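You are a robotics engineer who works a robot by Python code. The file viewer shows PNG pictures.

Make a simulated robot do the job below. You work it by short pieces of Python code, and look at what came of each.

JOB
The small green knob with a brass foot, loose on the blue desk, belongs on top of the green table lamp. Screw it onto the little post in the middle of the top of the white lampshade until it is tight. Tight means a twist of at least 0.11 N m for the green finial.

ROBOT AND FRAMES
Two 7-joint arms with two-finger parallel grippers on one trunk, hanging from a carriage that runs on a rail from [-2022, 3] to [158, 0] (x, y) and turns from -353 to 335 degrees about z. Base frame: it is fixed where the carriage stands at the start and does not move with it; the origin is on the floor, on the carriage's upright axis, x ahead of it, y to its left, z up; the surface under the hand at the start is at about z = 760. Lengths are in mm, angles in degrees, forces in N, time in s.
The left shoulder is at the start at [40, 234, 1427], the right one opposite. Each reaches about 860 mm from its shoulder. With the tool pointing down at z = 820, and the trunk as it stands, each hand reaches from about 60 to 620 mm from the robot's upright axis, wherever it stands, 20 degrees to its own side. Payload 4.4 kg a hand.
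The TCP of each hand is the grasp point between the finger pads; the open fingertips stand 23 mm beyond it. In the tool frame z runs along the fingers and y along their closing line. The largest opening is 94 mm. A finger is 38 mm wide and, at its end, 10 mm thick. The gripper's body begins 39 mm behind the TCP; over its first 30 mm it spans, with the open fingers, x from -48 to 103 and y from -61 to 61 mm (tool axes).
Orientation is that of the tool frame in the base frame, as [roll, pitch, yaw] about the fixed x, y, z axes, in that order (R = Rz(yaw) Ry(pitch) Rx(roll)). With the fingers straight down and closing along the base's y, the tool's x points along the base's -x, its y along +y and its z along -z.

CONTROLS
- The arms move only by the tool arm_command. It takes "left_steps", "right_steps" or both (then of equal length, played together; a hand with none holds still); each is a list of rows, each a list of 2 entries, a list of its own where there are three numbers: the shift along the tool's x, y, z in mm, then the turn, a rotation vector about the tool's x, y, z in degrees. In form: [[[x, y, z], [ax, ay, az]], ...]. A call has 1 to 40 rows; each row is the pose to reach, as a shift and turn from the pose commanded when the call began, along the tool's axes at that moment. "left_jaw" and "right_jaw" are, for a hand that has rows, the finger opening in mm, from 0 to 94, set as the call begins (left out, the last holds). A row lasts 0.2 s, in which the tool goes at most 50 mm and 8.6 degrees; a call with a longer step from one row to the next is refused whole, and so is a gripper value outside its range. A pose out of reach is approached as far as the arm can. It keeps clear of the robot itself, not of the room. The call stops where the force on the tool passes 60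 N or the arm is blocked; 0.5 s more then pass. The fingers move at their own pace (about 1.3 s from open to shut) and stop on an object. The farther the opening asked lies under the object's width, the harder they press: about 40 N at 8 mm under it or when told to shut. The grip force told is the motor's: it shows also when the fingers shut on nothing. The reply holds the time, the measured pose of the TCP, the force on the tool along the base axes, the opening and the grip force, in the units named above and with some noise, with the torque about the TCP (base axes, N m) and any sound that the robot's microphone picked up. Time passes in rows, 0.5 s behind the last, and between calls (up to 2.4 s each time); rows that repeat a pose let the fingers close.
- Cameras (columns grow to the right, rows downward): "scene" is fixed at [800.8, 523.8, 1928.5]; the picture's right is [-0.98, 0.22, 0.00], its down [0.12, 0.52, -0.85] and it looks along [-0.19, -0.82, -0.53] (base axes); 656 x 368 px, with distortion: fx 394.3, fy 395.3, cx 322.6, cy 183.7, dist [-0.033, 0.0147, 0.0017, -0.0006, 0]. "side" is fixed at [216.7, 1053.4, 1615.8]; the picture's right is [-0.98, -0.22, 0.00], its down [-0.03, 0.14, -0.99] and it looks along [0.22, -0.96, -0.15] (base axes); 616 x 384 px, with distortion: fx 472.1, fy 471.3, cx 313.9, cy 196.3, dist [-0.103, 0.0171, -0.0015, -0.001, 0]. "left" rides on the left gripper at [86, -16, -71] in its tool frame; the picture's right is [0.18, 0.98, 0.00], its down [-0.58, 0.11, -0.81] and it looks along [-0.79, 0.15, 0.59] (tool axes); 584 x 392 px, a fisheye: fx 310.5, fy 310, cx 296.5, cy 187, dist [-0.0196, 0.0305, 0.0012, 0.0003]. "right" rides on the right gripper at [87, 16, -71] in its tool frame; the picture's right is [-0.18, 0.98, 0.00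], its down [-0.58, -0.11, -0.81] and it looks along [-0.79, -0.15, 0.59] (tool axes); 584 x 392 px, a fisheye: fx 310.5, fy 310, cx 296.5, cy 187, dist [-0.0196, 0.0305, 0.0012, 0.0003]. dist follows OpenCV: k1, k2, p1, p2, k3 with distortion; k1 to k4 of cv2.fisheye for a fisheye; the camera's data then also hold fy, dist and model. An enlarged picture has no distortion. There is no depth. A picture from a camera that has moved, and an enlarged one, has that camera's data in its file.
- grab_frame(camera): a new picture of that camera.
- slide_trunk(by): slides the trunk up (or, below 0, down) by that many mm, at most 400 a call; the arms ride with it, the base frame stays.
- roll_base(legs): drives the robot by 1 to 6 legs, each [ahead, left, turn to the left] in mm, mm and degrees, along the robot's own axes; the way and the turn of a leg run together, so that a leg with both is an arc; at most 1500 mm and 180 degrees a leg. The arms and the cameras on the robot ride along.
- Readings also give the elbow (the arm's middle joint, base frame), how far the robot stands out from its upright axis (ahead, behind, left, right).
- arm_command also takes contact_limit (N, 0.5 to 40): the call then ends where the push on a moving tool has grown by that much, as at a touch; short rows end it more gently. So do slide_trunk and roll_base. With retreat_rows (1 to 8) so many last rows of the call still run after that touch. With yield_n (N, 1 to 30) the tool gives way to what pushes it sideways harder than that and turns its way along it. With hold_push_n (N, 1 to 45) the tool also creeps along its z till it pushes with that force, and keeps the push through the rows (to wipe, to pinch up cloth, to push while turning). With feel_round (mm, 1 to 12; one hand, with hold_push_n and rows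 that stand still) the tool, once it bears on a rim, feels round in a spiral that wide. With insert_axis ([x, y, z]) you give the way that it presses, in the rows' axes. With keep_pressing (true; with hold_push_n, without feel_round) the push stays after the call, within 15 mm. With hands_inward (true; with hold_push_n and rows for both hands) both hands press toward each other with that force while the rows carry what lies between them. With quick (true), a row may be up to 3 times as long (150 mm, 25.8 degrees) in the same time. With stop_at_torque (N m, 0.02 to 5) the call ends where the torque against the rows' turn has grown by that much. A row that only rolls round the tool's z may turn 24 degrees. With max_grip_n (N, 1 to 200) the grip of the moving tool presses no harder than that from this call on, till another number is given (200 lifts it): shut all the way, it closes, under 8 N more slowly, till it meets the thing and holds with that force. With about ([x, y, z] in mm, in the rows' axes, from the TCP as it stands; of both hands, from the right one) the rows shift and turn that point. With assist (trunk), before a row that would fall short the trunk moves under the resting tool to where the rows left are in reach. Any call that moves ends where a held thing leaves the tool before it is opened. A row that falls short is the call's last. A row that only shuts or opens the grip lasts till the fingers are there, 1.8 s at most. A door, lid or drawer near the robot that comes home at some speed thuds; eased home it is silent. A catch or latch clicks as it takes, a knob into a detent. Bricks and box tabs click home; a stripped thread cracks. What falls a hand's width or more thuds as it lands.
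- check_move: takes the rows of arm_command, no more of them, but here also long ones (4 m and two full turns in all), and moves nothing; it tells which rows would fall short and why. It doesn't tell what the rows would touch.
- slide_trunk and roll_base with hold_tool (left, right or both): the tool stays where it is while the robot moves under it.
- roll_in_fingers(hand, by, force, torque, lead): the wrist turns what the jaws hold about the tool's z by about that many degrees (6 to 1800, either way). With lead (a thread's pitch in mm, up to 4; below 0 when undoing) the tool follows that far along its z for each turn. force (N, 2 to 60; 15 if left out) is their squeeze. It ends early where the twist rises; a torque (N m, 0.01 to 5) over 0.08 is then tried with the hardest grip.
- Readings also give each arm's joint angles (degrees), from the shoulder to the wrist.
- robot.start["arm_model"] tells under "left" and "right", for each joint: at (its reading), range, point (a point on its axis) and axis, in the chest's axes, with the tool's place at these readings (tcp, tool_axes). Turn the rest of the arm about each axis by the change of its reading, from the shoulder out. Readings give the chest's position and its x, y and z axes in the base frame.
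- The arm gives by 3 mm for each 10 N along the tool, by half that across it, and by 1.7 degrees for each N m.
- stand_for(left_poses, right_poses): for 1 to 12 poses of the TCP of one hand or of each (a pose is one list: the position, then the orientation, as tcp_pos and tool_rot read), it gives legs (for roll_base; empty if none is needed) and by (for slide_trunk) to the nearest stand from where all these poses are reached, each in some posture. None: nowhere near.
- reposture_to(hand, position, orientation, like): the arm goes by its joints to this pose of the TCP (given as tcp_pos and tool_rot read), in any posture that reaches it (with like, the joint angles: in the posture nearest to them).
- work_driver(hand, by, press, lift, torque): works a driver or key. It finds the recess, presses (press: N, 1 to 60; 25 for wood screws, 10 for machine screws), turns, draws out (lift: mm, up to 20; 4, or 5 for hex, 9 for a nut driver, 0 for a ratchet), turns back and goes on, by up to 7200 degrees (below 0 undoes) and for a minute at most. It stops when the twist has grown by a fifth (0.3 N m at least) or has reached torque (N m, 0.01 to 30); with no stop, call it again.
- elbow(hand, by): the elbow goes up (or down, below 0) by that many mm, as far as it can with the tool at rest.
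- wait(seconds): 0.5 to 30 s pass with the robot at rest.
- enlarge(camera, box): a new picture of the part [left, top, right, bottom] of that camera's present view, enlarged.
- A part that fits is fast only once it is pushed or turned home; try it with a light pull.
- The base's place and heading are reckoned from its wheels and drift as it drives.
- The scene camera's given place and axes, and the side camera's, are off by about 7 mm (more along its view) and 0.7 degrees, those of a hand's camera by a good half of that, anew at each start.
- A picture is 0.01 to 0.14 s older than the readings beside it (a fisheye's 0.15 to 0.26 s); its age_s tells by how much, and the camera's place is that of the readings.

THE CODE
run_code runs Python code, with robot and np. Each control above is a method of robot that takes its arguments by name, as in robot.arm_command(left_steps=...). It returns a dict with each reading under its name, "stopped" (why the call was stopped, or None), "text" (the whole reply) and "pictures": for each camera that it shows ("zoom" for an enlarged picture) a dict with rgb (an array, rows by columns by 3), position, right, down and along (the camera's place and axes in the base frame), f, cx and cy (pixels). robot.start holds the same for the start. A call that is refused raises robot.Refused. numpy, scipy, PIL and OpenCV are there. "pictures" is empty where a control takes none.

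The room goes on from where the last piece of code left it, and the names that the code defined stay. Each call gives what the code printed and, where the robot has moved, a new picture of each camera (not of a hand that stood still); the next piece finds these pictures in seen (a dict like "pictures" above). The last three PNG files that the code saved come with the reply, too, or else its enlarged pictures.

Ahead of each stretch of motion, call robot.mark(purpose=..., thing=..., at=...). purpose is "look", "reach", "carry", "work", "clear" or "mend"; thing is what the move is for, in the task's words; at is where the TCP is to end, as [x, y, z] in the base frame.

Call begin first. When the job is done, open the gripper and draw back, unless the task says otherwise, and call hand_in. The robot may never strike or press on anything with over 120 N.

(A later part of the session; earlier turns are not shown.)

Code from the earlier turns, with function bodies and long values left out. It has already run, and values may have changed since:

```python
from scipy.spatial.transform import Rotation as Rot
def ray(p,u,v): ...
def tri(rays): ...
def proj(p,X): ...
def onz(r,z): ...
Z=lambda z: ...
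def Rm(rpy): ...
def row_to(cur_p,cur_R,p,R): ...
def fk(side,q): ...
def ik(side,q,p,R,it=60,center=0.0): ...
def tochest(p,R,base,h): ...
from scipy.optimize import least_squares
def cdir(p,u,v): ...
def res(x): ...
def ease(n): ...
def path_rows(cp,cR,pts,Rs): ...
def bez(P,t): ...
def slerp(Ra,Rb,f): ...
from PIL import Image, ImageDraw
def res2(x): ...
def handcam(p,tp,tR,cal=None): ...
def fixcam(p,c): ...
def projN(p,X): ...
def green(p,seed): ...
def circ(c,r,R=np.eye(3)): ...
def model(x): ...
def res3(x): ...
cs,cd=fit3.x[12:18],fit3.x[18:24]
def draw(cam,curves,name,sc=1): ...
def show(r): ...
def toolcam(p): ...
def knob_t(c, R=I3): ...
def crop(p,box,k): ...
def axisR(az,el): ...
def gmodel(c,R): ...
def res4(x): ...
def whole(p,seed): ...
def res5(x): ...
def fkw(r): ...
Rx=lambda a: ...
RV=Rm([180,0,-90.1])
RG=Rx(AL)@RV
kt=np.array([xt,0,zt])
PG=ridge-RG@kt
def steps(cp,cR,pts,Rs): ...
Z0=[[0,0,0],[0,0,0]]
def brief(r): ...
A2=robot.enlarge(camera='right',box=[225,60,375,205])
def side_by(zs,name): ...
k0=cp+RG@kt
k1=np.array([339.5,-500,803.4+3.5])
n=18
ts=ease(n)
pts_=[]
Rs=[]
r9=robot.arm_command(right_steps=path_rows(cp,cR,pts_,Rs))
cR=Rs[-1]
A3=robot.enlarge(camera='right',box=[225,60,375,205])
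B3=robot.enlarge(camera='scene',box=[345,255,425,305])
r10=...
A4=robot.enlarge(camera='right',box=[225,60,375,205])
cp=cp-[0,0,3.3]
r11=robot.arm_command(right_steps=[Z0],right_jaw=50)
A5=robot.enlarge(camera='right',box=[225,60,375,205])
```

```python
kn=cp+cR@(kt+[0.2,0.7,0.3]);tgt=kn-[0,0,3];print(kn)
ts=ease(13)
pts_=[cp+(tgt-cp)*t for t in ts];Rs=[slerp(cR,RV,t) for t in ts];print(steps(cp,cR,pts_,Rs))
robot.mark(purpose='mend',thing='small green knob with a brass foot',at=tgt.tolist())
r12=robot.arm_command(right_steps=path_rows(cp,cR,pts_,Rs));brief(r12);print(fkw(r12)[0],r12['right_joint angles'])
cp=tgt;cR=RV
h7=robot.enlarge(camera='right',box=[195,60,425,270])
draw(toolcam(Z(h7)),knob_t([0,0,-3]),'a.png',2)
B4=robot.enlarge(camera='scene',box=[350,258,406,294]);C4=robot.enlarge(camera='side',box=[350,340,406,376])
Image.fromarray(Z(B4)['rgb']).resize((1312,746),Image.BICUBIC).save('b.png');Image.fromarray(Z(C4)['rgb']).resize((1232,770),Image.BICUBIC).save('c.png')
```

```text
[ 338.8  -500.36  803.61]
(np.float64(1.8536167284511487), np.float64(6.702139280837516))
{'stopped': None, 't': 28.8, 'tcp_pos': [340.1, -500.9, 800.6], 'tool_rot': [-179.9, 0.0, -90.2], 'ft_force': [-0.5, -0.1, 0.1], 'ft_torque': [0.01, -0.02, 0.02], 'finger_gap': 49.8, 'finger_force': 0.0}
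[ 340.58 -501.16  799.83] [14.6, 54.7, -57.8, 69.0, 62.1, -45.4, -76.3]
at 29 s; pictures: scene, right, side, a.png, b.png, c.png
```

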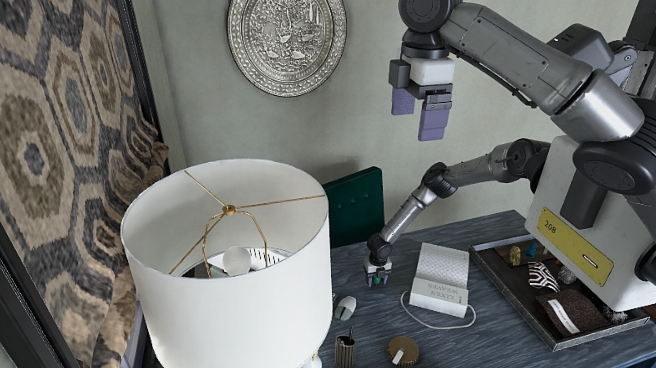

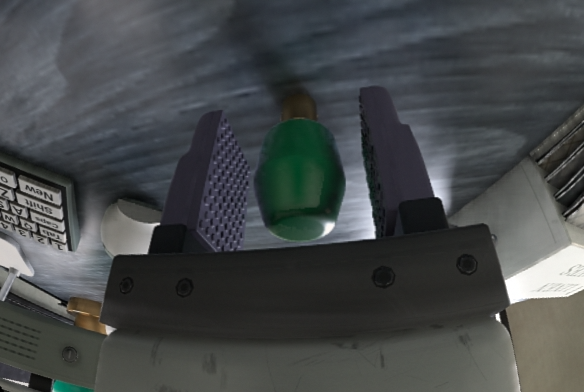

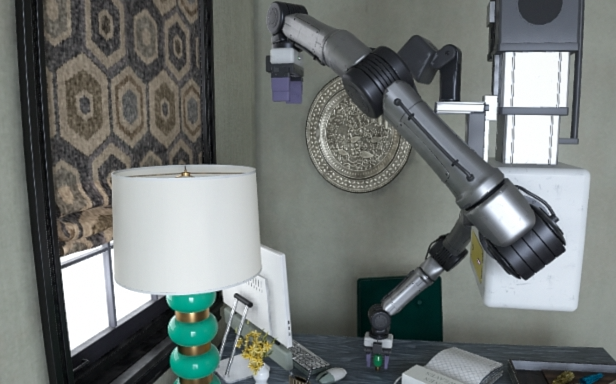

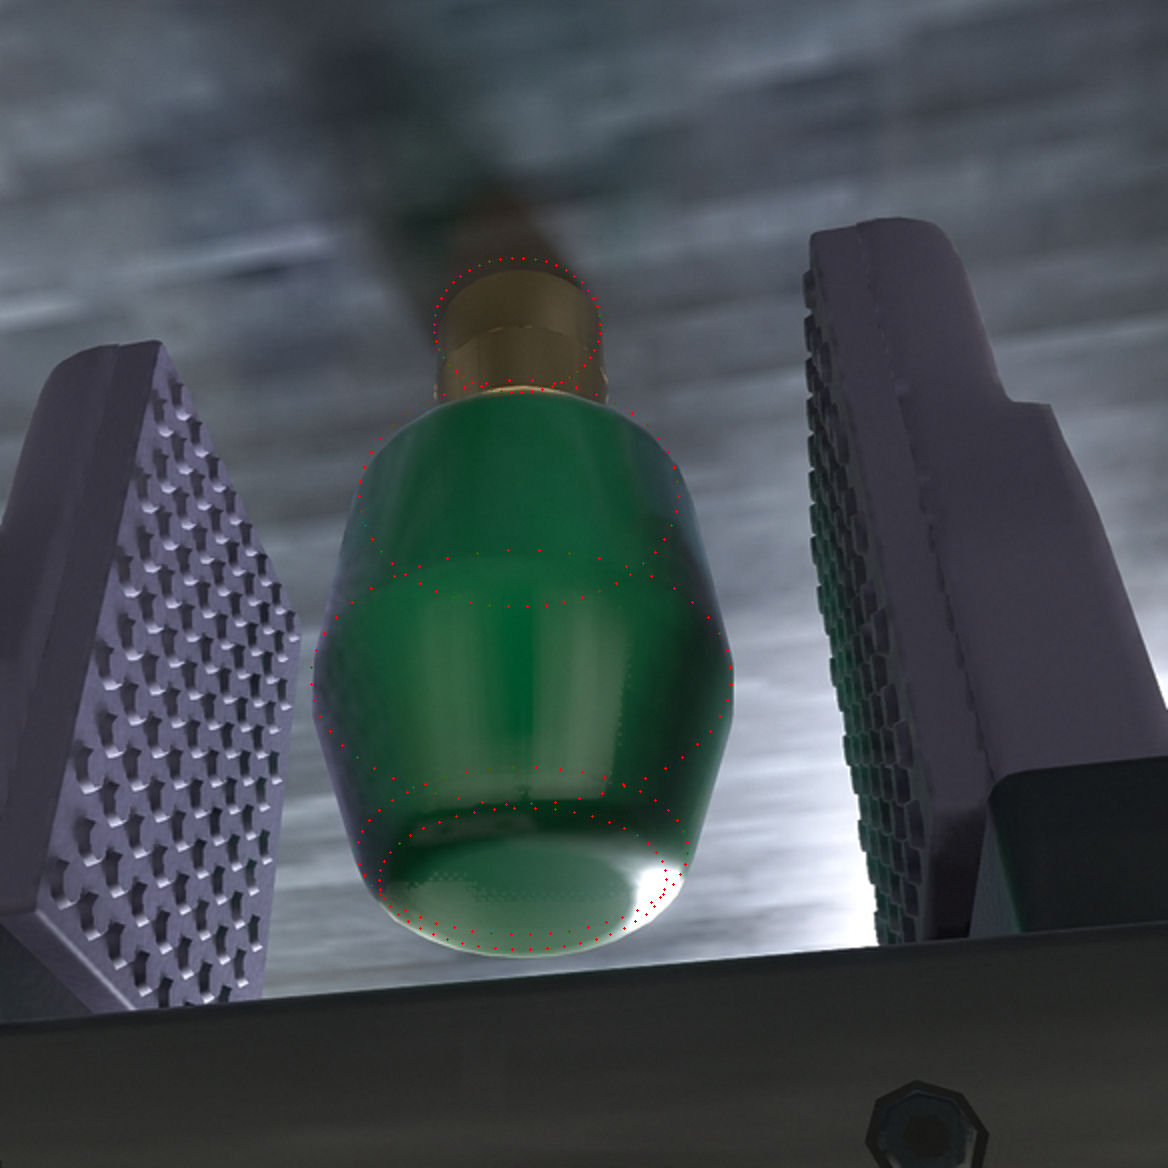

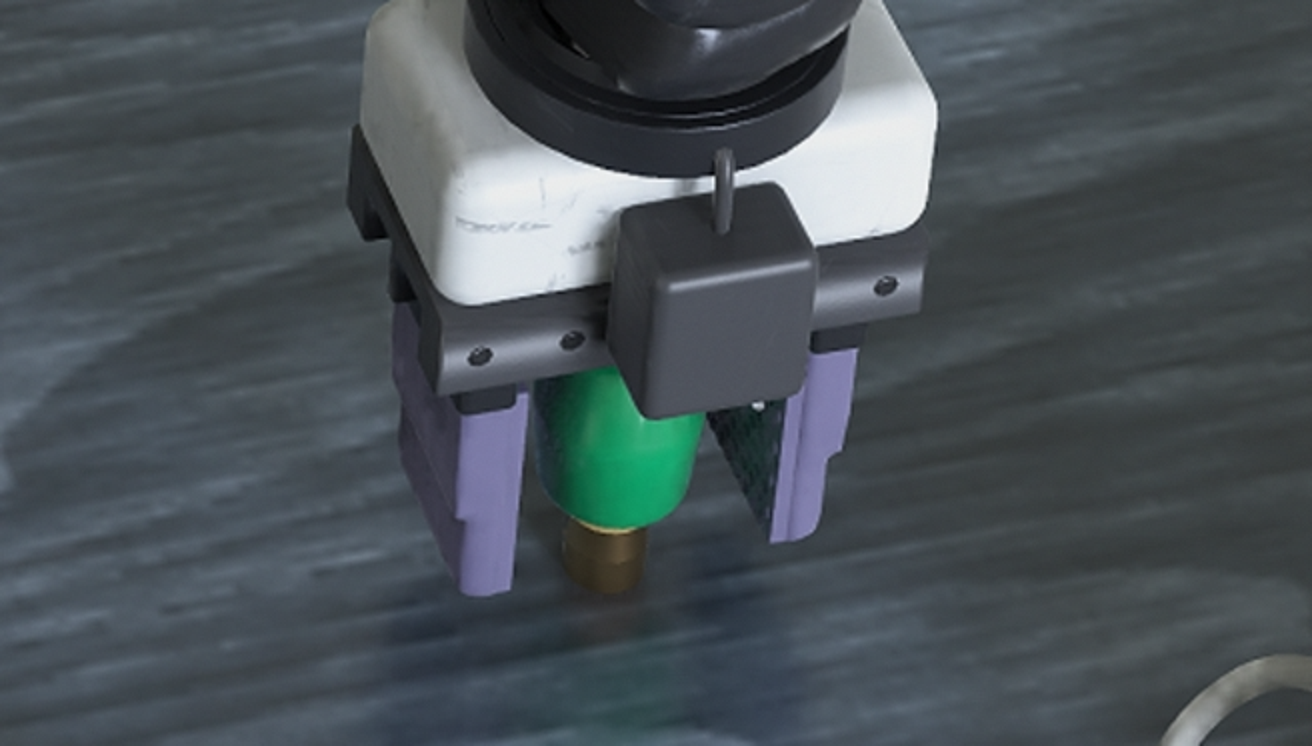

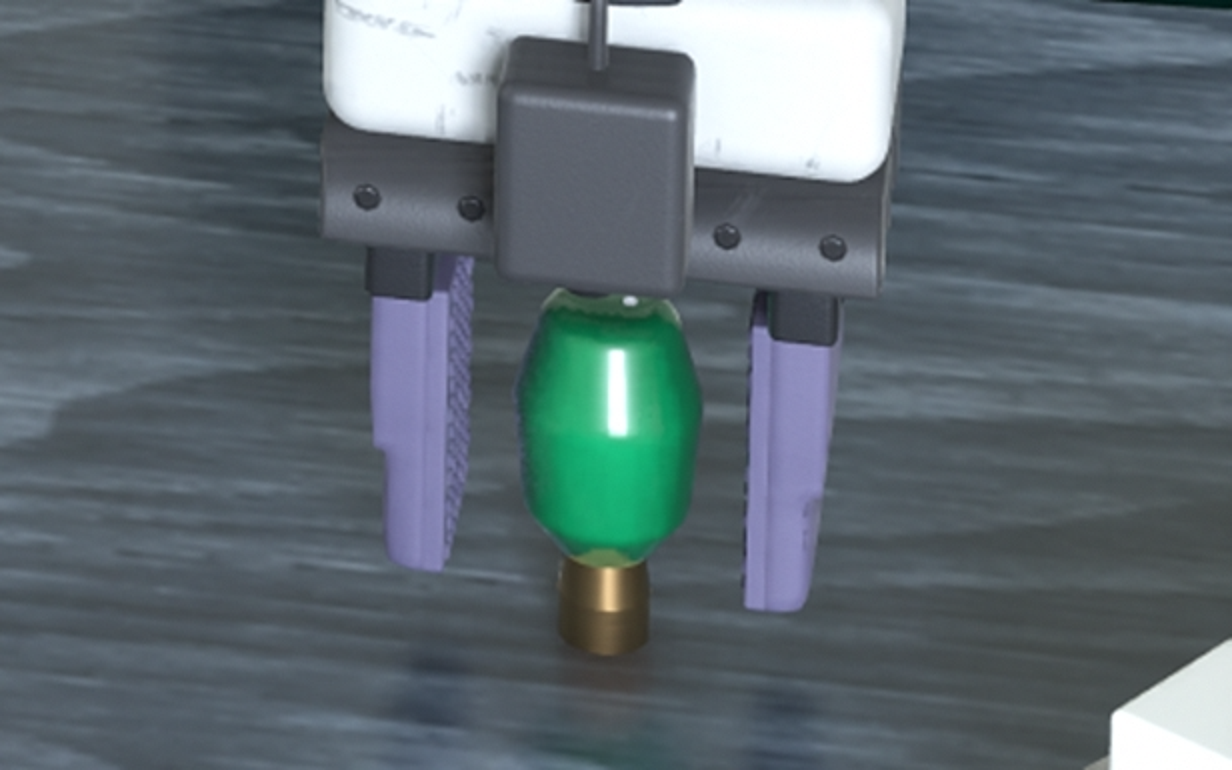

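```python
TP=np.array([340.1,-500.9,800.5]);TR=Rm([-179.95,0,-90.15])
tw=lambda X:TP+np.asarray(X,float)@TR.T
h2_=lambda L_: (np.array(L_,float)+.5)/2-.5
cS=fixcam(Z(B4),cs);cD=fixcam(Z(C4),cd)
PT=[[-27,-39.2,-48.7],[-27,-21.6,-48.7],[-27,21.6,-48.7],[-27,39.2,-48.7],[-18.4,-26,22.9],[-18.4,26,22.9]]
oD=h2_([[367,197],[470,208],[727,236],[832,247],[444,570],[746,607]])-projN(cD,tw(PT));print(oD)
oS=h2_([[481,355],[572,340],[885,286],[511,589],[771,542]])-projN(cS,tw([PT[i] for i in (0,1,3,4,5)]));print(oS)
def r6_(c):
    kk=knob_t(c);M=np.vstack(kk)
    a=projN(toolcam(Z(h7)),M);b_=projN(cD,tw(M))+oD.mean(0);c_=projN(cS,tw(M))+oS.mean(0)
    return np.array([(a[:,1].min()-h2_(269))*.3,(a[:,1].max()-h2_(958))*.15,(a[:,0].min()-h2_(313))*.15,(a[:,0].max()-h2_(734))*.15,(b_[:,1].max()-h2_(656))*.35,(c_[:,1].max()-h2_(593))*.35,(b_[:,0].min()-h2_(515))*.35,(b_[:,0].max()-h2_(703))*.35])
f6=least_squares(r6_,[0,0,-3]);print(f6.x,f6.fun)
```

```text
[[1.91 2.47]
 [1.72 2.47]
 [2.28 2.83]
 [2.21 2.73]
 [2.73 0.88]
 [1.52 1.85]]
[[ 0.64 -1.9 ]
 [ 0.23 -1.25]
 [-0.28 -0.4 ]
 [ 1.64 -0.51]
 [ 0.88 -0.04]]
[-0.78  0.18 -3.52] [-0.09  0.12  0.23  0.06  0.07 -0.1  -0.24 -0.06]
at 29 s; pictures: none, as the robot has not moved
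```

```python
robot.mark(purpose='mend',thing='small green knob with a brass foot',at=[340,-500.1,800.5])
r13=robot.arm_command(right_steps=[[[-0.8,0.15,0],[0,0,0]]]*4,right_jaw=26.5);brief(r13)
A6=robot.enlarge(camera='right',box=[195,60,425,270])
robot.mark(purpose='carry',thing='small green knob with a brass foot',at=[340,-500.1,808.5])
r14=robot.arm_command(right_steps=[[[0,0,-h],[0,0,0]] for h in (2,5.5,8)]);brief(r14)
A7=robot.enlarge(camera='right',box=[195,60,425,270]);side_by([A6,A7],'a.png')
draw(toolcam(Z(A7)),knob_t([0,0,-3.5]),'b.png',2)
C5=robot.enlarge(camera='side',box=[350,340,406,376]);side_by([C4,C5],'c.png')
```

```text
{'stopped': None, 't': 30.4, 'tcp_pos': [339.0, -498.9, 799.7], 'tool_rot': [-179.9, 0.0, -90.2], 'ft_force': [-0.3, -0.6, -0.2], 'mean force': [0.17, -0.11, 0.18], 'ft_torque': [-0.02, -0.04, 0.01], 'finger_gap': 31.1, 'finger_force': 19.7}
{'stopped': None, 't': 31.3, 'tcp_pos': [340.4, -500.5, 808.8], 'tool_rot': [-179.8, -0.1, -90.2], 'ft_force': [-0.5, -0.5, -0.8], 'ft_torque': [-0.02, 0.0, -0.02], 'finger_gap': 31.1, 'finger_force': 20.1}
at 31 s; pictures: scene, right, side, a.png, b.png, c.png
```

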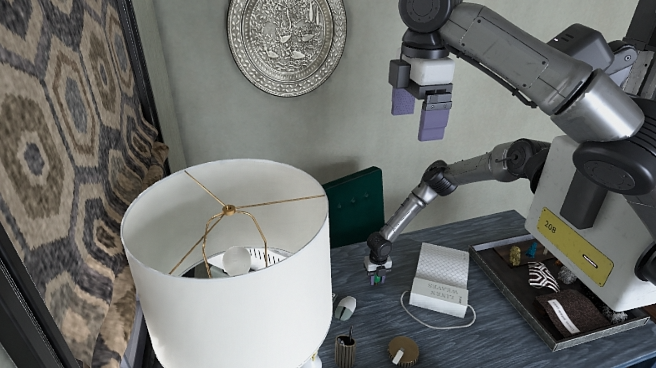

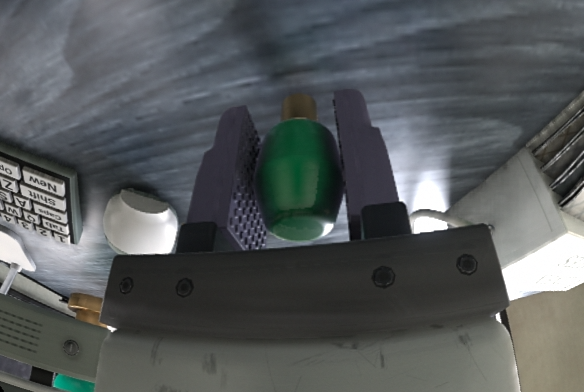

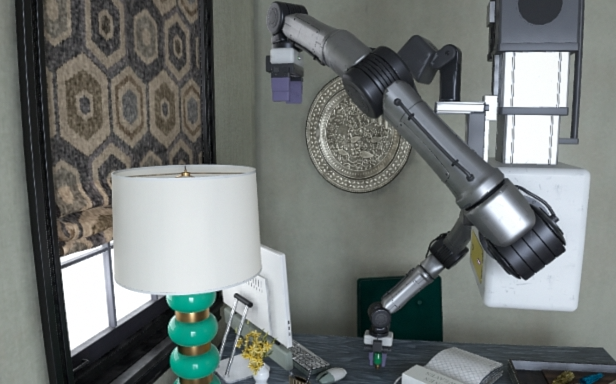

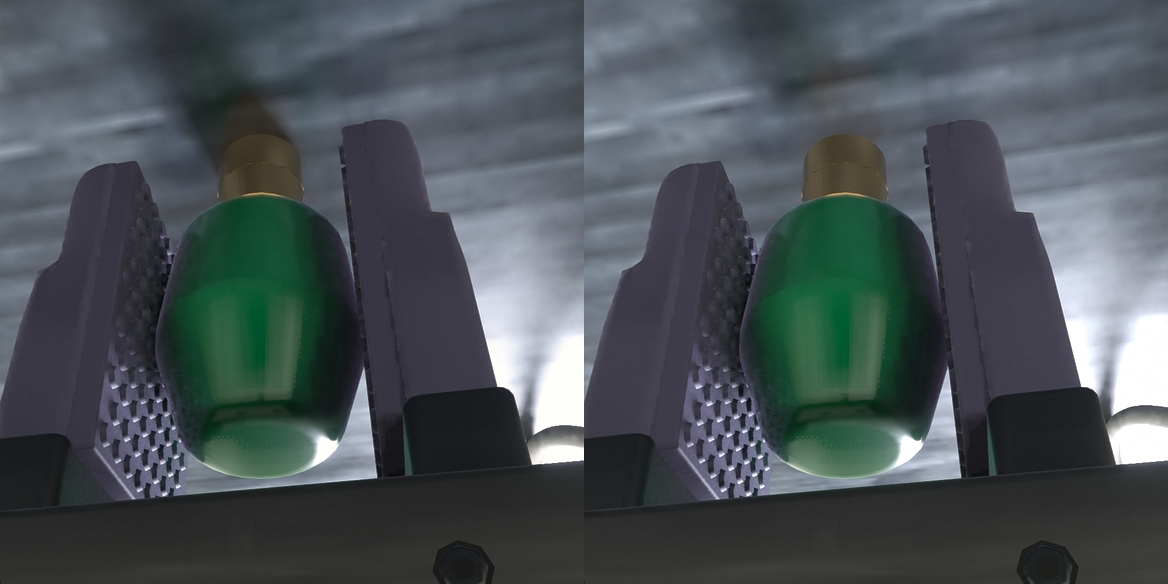

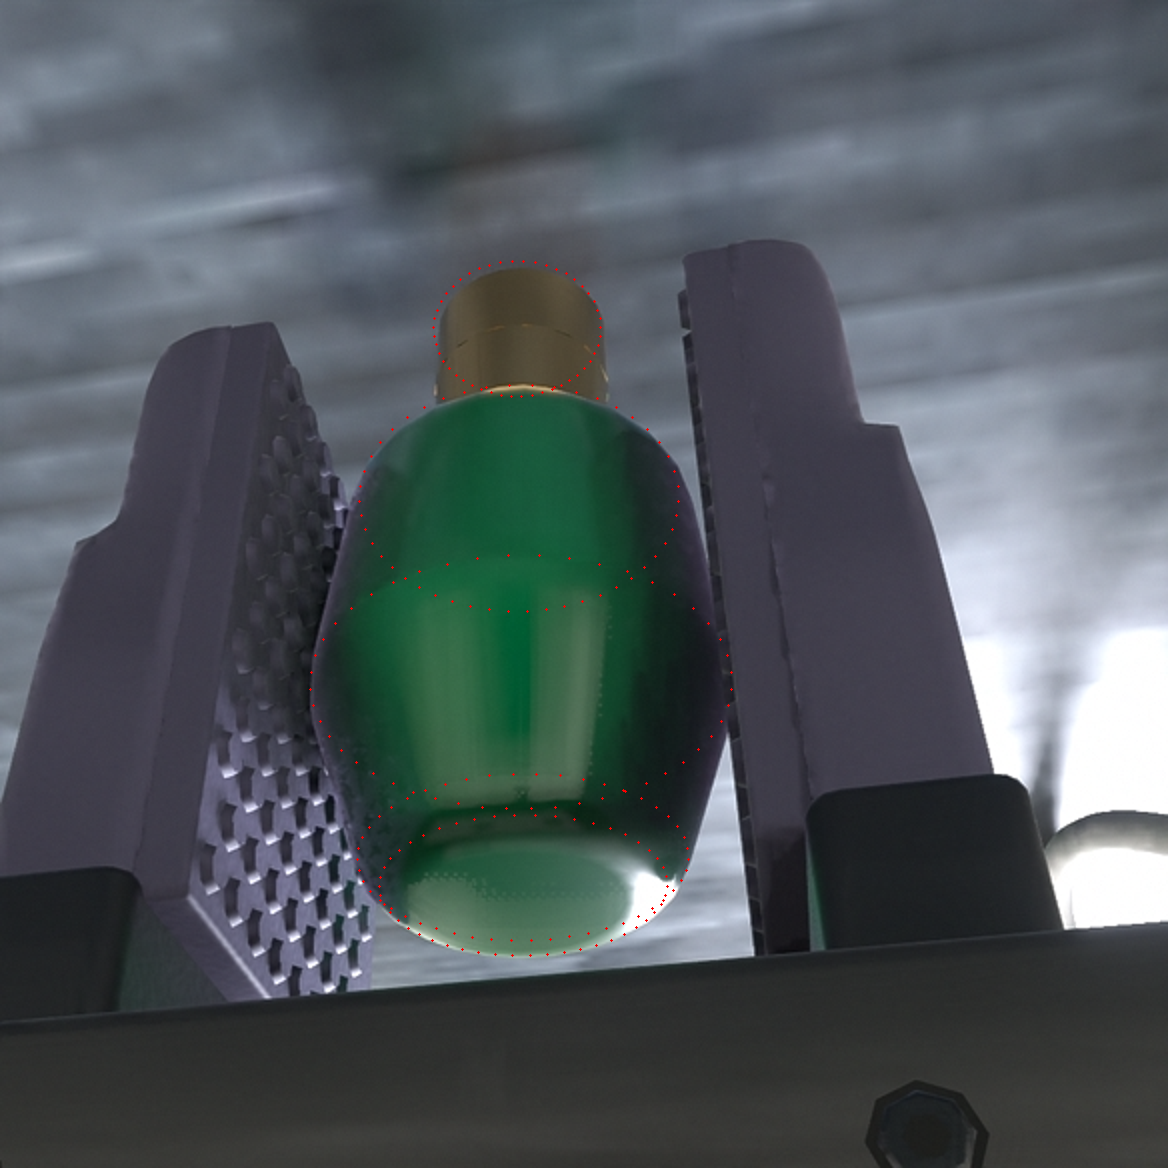

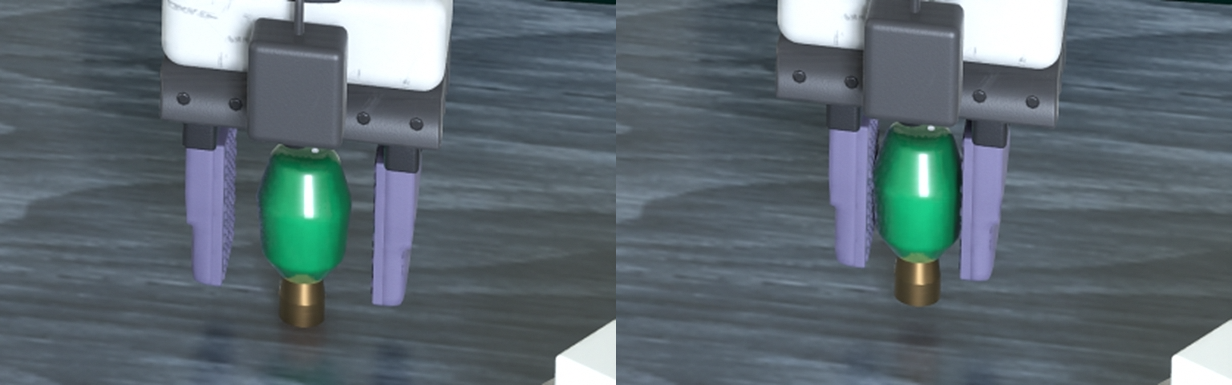

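```python
cp=np.array([340,-500.2,808.5]);cR=Rm([-179.9,-0.05,-90.15])
tgt=np.array([539.7,-428.5,1400.]);RT=Rm([180,0,-3])
n=30;tt=np.arange(1,n+1)/n;ts=tt**3*(10-15*tt+6*tt*tt)*.5+ease(n)*.5
pts_=[bez([cp,cp+[0,0,250],[400,-480,1340],tgt],t) for t in ts]
Rs=[slerp(cR,RT,t) for t in ts]
print(steps(cp,cR,pts_,Rs))
rows=path_rows(cp,cR,pts_,Rs)
ck=robot.check_move(right_steps=rows)['text'];print(ck)
if ck.startswith('every'):
    robot.mark(purpose='carry',thing='small green knob with a brass foot',at=(tgt+[0,0,190]).tolist())
    r15=robot.arm_command(right_steps=rows);show(r15)
    if r15['stopped'] is None and r15['right_finger_gap']>30:
        r16=robot.slide_trunk(by=190); show(r16)
    A8=robot.enlarge(camera='right',box=[195,60,425,270]);side_by([A7,A8],'a.png')
```

```text
(np.float64(39.70244360931927), np.float64(4.890901805387742))
every row is in reach
t: 37.7
right_tcp_pos: [538.3, -428.0, 1400.2]
right_tool_rot: [179.8, 0.1, -3.0]
right_ft_force: [-0.2, -0.5, -0.2]
right_ft_torque: [0.0, -0.01, 0.01]
right_finger_gap: 31.1
right_finger_force: 19.9
right_joint angles: [94.8, 59.8, -74.6, 87.0, 91.4, -109.8, -149.2]
right_elbow: [250.6, -545.4, 1452.7]
right joints allow a turn about the tool's z of: [320.0, -20.0]
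trunk travel left (down, up): [-563.0, 207.0]
robot x, y, heading: [-2.0, -1.6, 0.3]
stands out: [654.0, 94.0, 296.0, 615.0]
chest position: [0.5, -0.0, 1425.4]
chest axes: [[1.0, 0.0, 0.0], [0.0, 1.0, 0.0], [0.0, 0.0, 1.0]]
stopped: None
t: 40.6
right_tcp_pos: [538.2, -428.4, 1590.3]
right_tool_rot: [179.8, 0.0, -3.0]
right_ft_force: [0.3, 0.8, -0.9]
right_ft_torque: [0.01, 0.0, -0.02]
right_finger_gap: 31.1
right_finger_force: 20.0
right_joint angles: [95.0, 59.8, -75.2, 87.1, 91.5, -109.4, -149.2]
right_elbow: [251.8, -543.6, 1642.6]
trunk travel left (down, up): [-753.0, 17.0]
robot x, y, heading: [-2.0, -1.6, 0.3]
stands out: [654.0, 94.0, 296.0, 616.0]
chest position: [0.1, -0.4, 1615.3]
chest axes: [[1.0, 0.0, 0.0], [0.0, 1.0, 0.0], [0.0, 0.0, 1.0]]
stopped: None
at 41 s; pictures: scene, right, left, side, a.png
```

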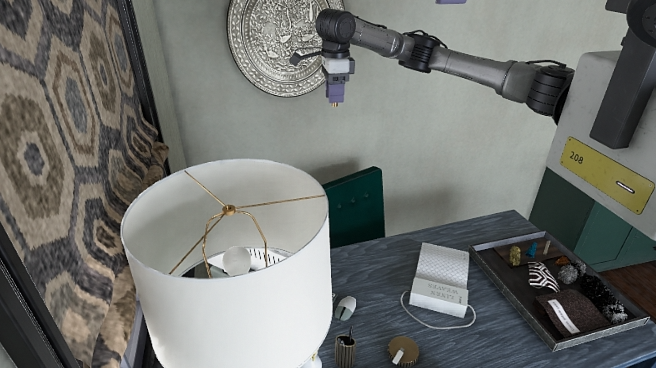

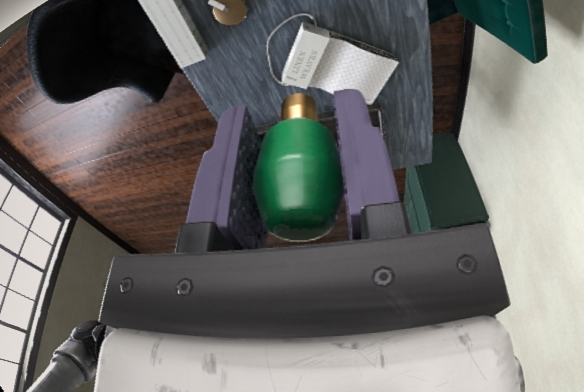

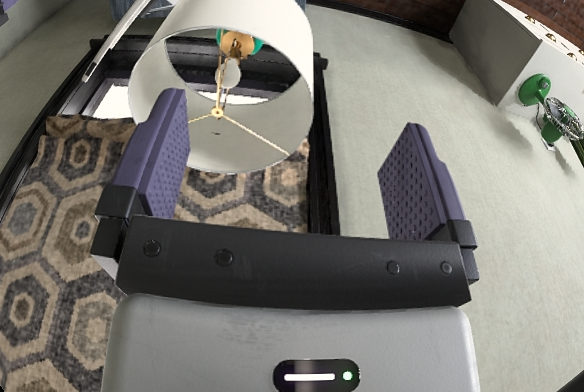

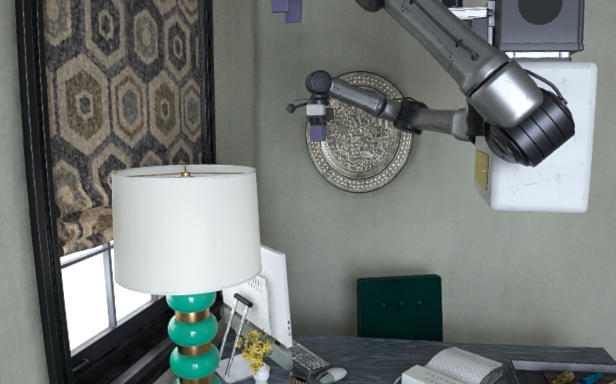

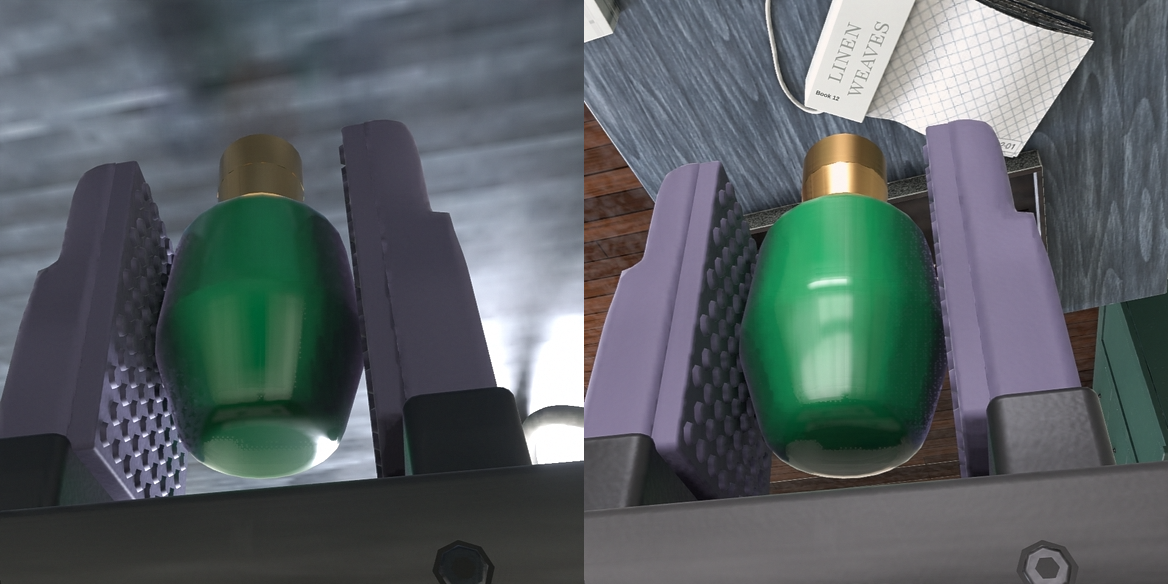

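```python
robot.mark(purpose='carry',thing='small green knob with a brass foot',at=[831,-102,1590])
r17=robot.roll_base(legs=[[150,-0.2,0],[0,0,30]]);show(r17)
D1=robot.enlarge(camera='scene',box=[175,160,283,222])
D2_=robot.enlarge(camera='side',box=[150,136,222,181])
D3=robot.enlarge(camera='right',box=[240,10,355,125])
```

```text
t: 43.5
right_tcp_pos: [831.8, -98.4, 1590.4]
right_tool_rot: [179.7, -0.1, 27.2]
right_ft_force: [-0.4, -0.4, 0.4]
right_ft_torque: [-0.01, 0.0, 0.01]
right_finger_gap: 31.1
right_finger_force: 19.7
right_joint angles: [95.1, 59.8, -75.1, 87.0, 91.5, -109.5, -149.2]
right_elbow: [642.9, -341.9, 1645.3]
trunk travel left (down, up): [-753.0, 17.0]
robot x, y, heading: [150.2, -2.1, 30.2]
stands out: [654.0, 94.0, 296.0, 615.0]
chest position: [150.5, 0.7, 1616.9]
chest axes: [[0.8638, 0.5038, 0.0], [-0.5038, 0.8638, 0.0], [0.0, 0.0, 1.0]]
stopped: None
at 44 s; pictures: scene, right, left, side, 104_zoom.png, 105_zoom.png, 106_zoom.png
```

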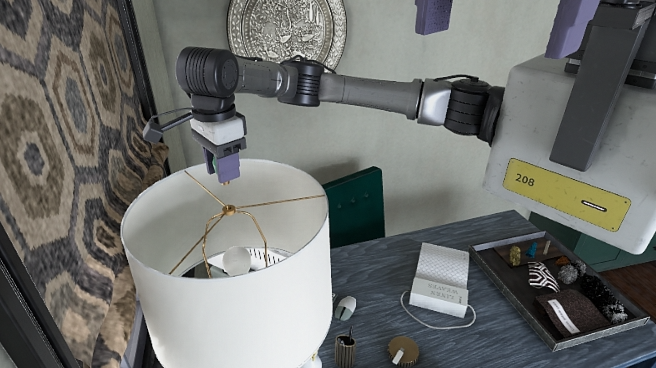

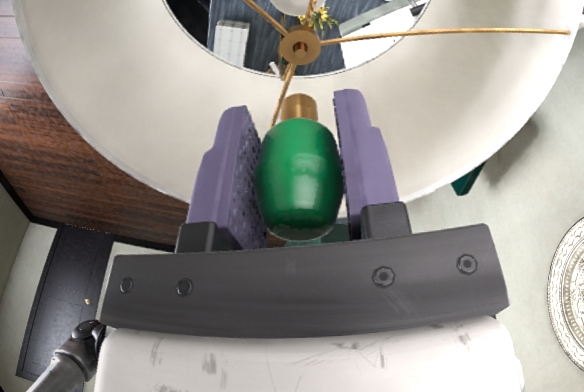

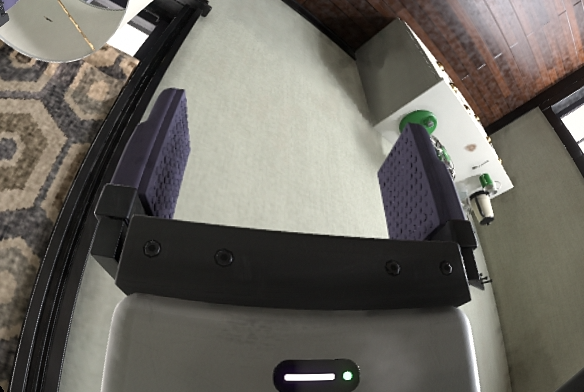

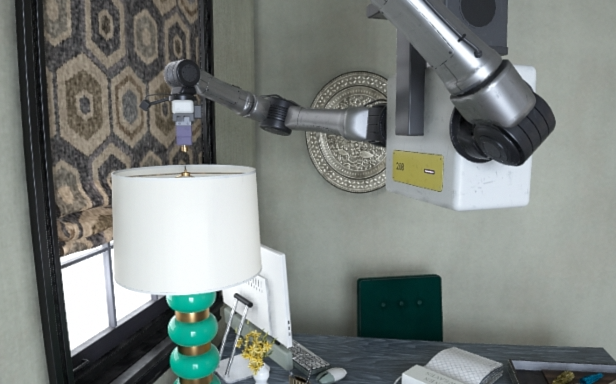

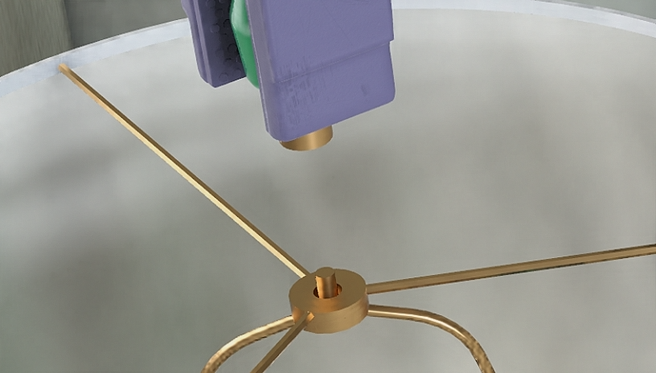

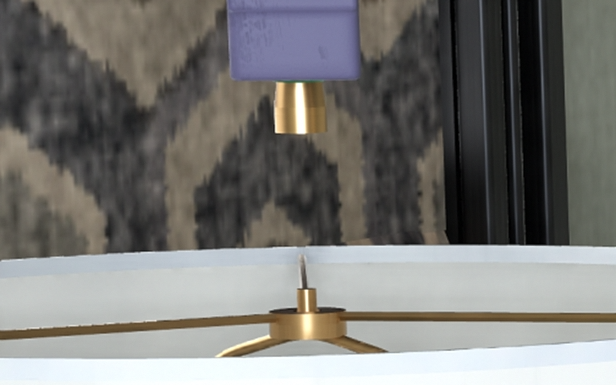

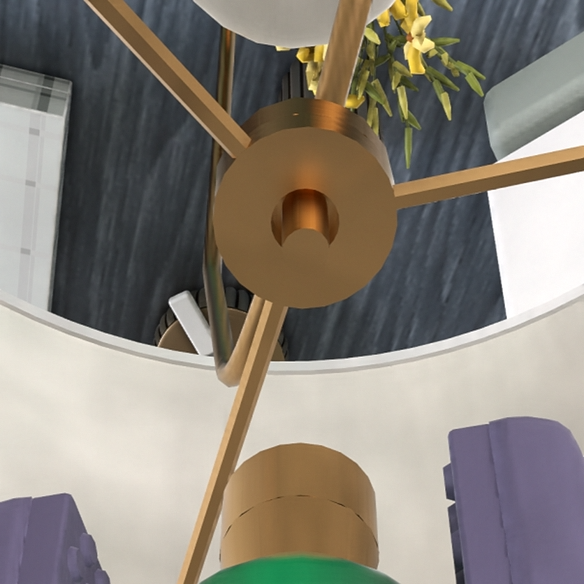

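```python
TP=np.array([831.8,-98.4,1590.4]);TR=Rm(r17['right_tool_rot']);print(fkw(r17)[0],Rot.from_matrix(fkw(r17)[1]).as_euler('xyz',degrees=True))
cS=fixcam(Z(D1),cs);cD=fixcam(Z(D2_),cd);cH=handcam(Z(D3),TP,TR)
def ext(cam,C):
    a=projN(cam,C);return np.array([a[:,0].min(),a[:,0].max(),a[:,1].min(),a[:,1].max()])
def r7_(x):
    F=x[:3];P=x[3:6];hp,rh,rf=x[6:9];oS=x[9:11];oD=x[11:13];Hb=P-[0,0,hp]
    o=[]
    o+=list((projN(cS,P)+oS-[324,272])*.3)+list((projN(cS,Hb)+oS-[327.3,290])*.3)
    e=ext(cS,circ(F,rf));o+=[((e[0]+e[1])/2+oS[0]-306.5)*.3,(e[3]+oS[1]-150.5)*.3]
    o+=list((projN(cD,P)+oD-[306.5,288.5])*.3)+list((projN(cD,Hb)+oD-[307.5,311])*.3)
    e=ext(cD,circ(F,rf));o+=[(e[0]+oD[0]-274.5)*.3,(e[1]+oD[0]-327.5)*.3,(e[3]+oD[1]-133.5)*.3]
    o+=list((ext(cH,circ(Hb,rh))-[213,397,126,309])*.15)+list((projN(cH,P)-[305.5,253])*.15)
    e=ext(cH,circ(F,rf));o+=[((e[0]+e[1])/2-300.5)*.15,(e[2]-443)*.15]
    o+=list((TR.T@(F-TP)-[-.4,0,40])*.3)
    return np.array(o)
f7=least_squares(r7_,np.r_[TP-[0,0,40],831,-101,1501,7,12,7.8,0,0,0,0]);print(f7.x);print(f7.fun)
F=f7.x[:3];P=f7.x[3:6];print('foot in tool',TR.T@(F-TP),'post-foot',P-F,'in tool',TR.T@(P-F))
```

```text
[ 831.37  -97.48 1590.97] [179.82  -0.    27.22]
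[ 831.2   -99.39 1550.31  832.1  -100.51 1500.25    7.17   12.07    8.19    6.16  -11.6    -5.66    4.23]
[ 0.16 -0.27  0.07 -0.07 -0.23  0.34  0.02  0.06 -0.01  0.   -0.05  0.04 -0.06 -0.11  0.02  0.03 -0.11  0.01 -0.21  0.03  0.22 -0.2   0.12  0.03]
foot in tool [-1.05  0.4  40.09] post-foot [  0.9   -1.12 -50.06] in tool [ 0.2   1.14 50.07]
at 44 s; pictures: none, as the robot has not moved
```

```python
cR=Rm([179.78,-0.05,27.2]);RT=Rm([180,0,27.2]);ft=np.array([-0.7,0.2,40.1])
tgt=TP+(P-F)+[0,0,3.0]+cR@ft-RT@ft
ts=ease(8)
robot.mark(purpose='carry',thing='small green knob with a brass foot',at=tgt.tolist())
r18=robot.arm_command(right_steps=path_rows(TP,cR,[TP+(tgt-TP)*t for t in ts],[slerp(cR,RT,t) for t in ts]));show(r18);print(tgt)
E1=robot.enlarge(camera='scene',box=[199,186,259,222])
E2=robot.enlarge(camera='side',box=[163,155,209,184])
E3=robot.enlarge(camera='right',box=[260,55,340,135])
for z,nm in zip((E1,E2,E3),'abc'):
    im=Image.fromarray(Z(z)['rgb']);im.resize((im.width*2,im.height*2),Image.BICUBIC).save(nm+'.png')
```

```text
t: 45.5
right_tcp_pos: [831.3, -99.6, 1543.3]
right_tool_rot: [179.8, 0.0, 27.3]
right_ft_force: [-0.1, 0.3, -0.5]
right_ft_torque: [0.02, -0.04, 0.04]
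right_finger_gap: 31.1
right_finger_force: 20.0
right_joint angles: [90.1, 61.6, -75.7, 89.7, 89.8, -104.6, -148.9]
right_elbow: [641.4, -352.6, 1625.3]
right joints allow a turn about the tool's z of: [320.0, -20.0]
trunk travel left (down, up): [-753.0, 17.0]
robot x, y, heading: [150.2, -2.1, 30.2]
stands out: [653.0, 94.0, 296.0, 622.0]
chest position: [150.5, 0.6, 1616.9]
chest axes: [[0.8636, 0.5042, -0.0001], [-0.5042, 0.8636, 0.0], [0.0001, 0.0, 1.0]]
stopped: None
[ 832.8   -99.64 1543.34]
at 45 s; pictures: scene, right, side, a.png, b.png, c.png
```

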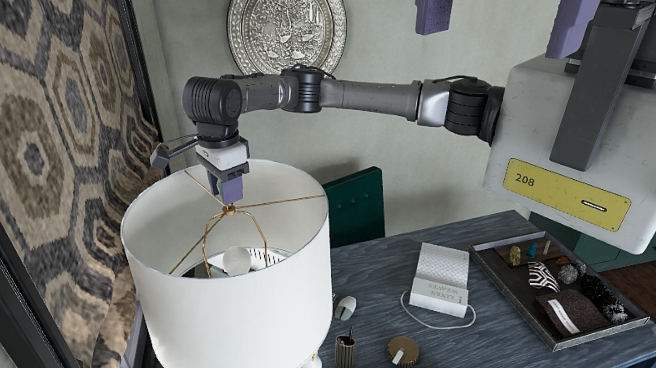

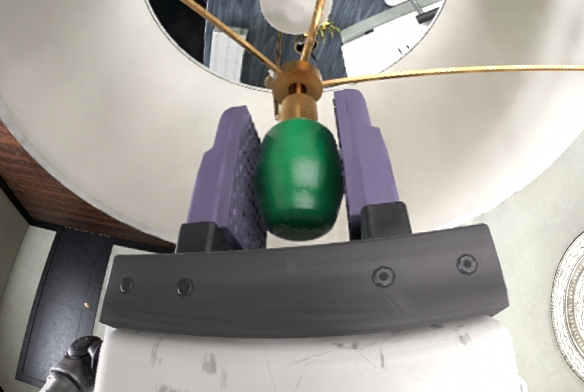

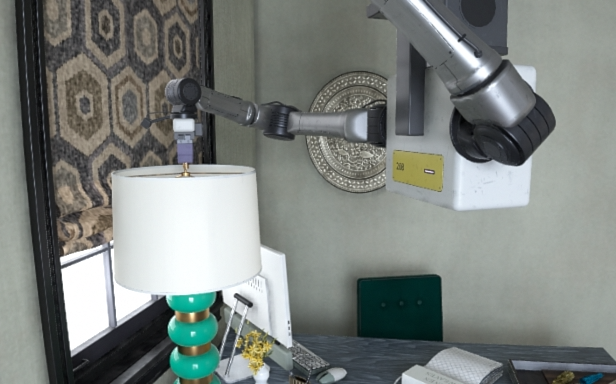

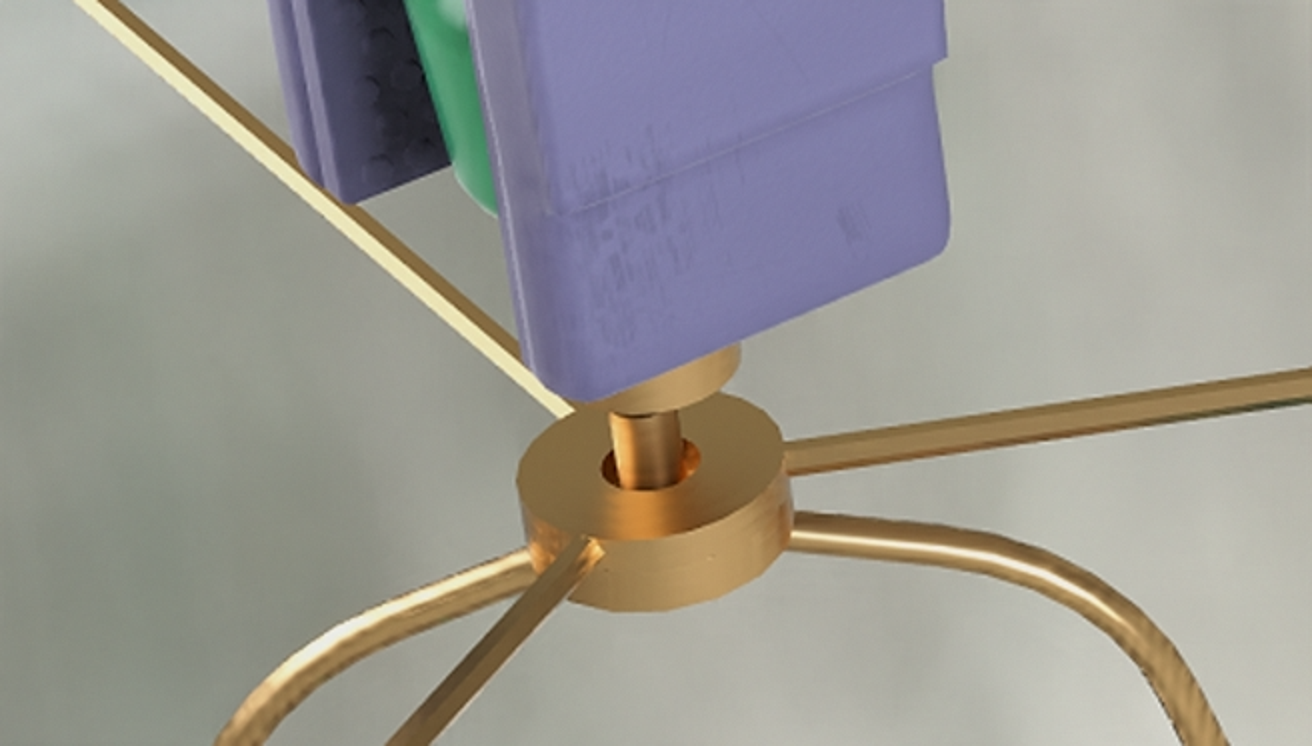

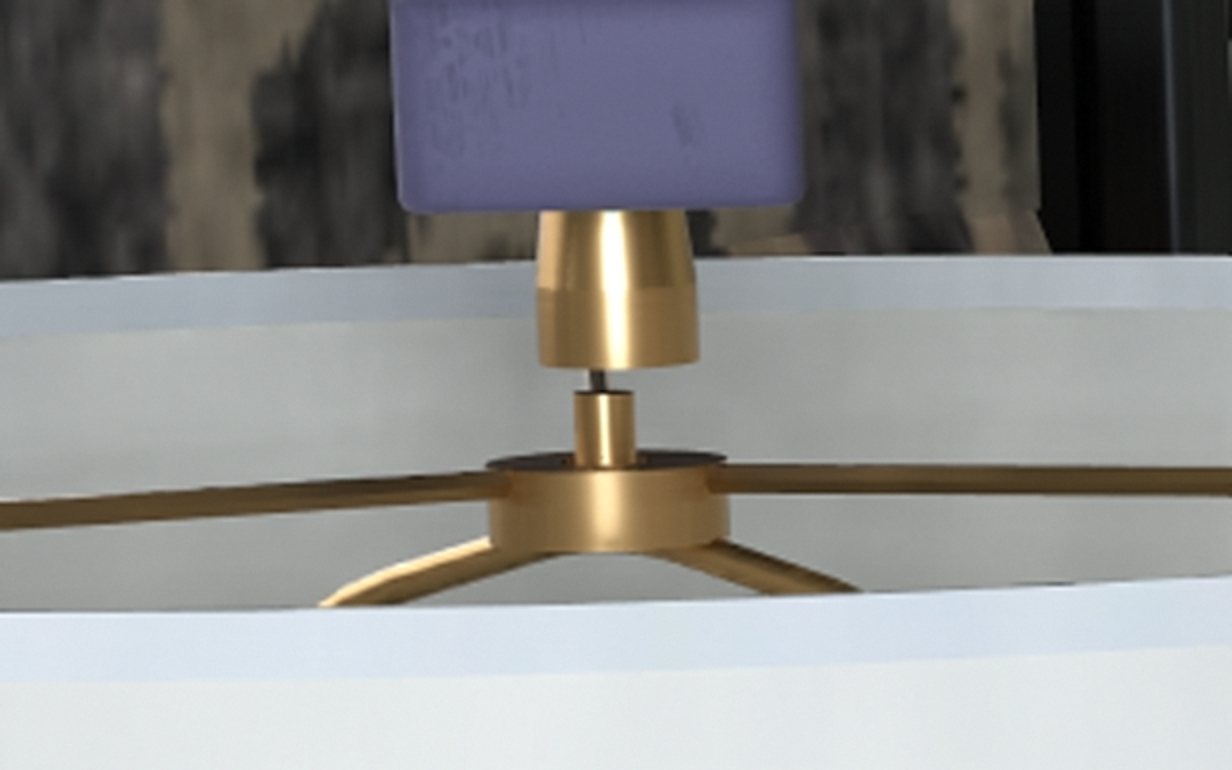

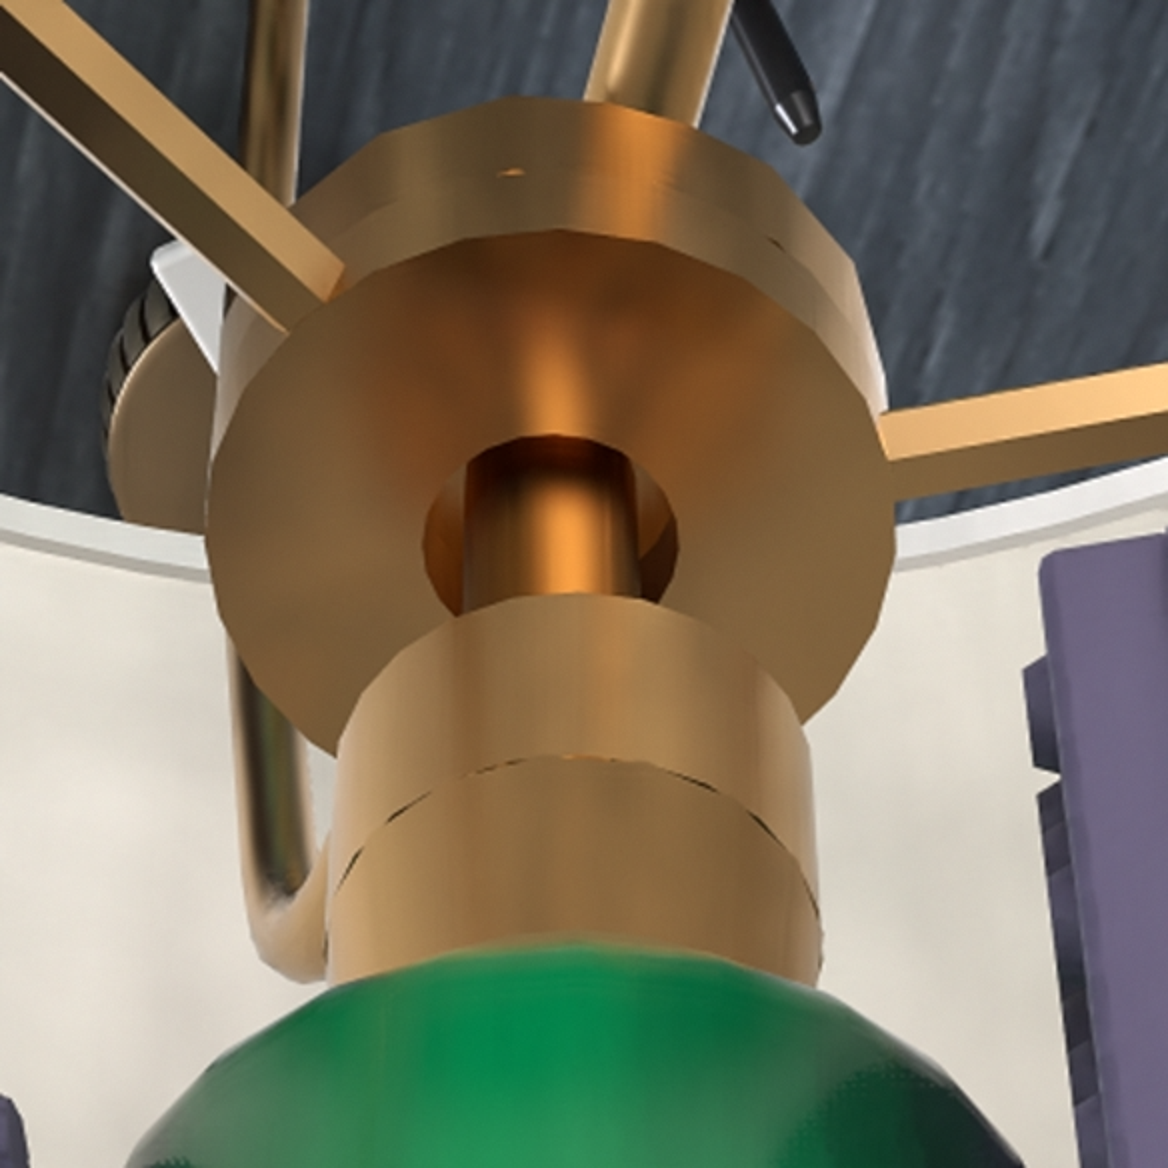

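```python
def look3():
    E1=robot.enlarge(camera='scene',box=[199,186,259,222])
    E2=robot.enlarge(camera='side',box=[163,155,209,184])
    E3=robot.enlarge(camera='right',box=[260,55,340,135])
    for z,nm in zip((E1,E2,E3),'abc'):
        im=Image.fromarray(Z(z)['rgb']);im.resize((im.width*2,im.height*2),Image.BICUBIC).save(nm+'.png')
    return E1,E2,E3
robot.mark(purpose='carry',thing='small green knob with a brass foot',at=[833,-98.6,1541.3])
r19=robot.arm_command(right_steps=[[[1.1,-0.3,1.0],[0,0,0]],[[1.6,-0.42,2.0],[0,0,0]]]);brief(r19);print(fkw(r18)[0],fkw(r19)[0])
G=look3()
```

```text
{'stopped': None, 't': 46.1, 'tcp_pos': [834.2, -98.3, 1542.2], 'tool_rot': [179.8, 0.0, 27.3], 'ft_force': [-0.3, 0.1, 0.0], 'ft_torque': [0.03, -0.02, 0.02], 'finger_gap': 31.1, 'finger_force': 19.9}
[ 830.84  -99.13 1543.79] [ 833.22  -97.26 1542.24]
at 46 s; pictures: scene, side, a.png, b.png, c.png
```

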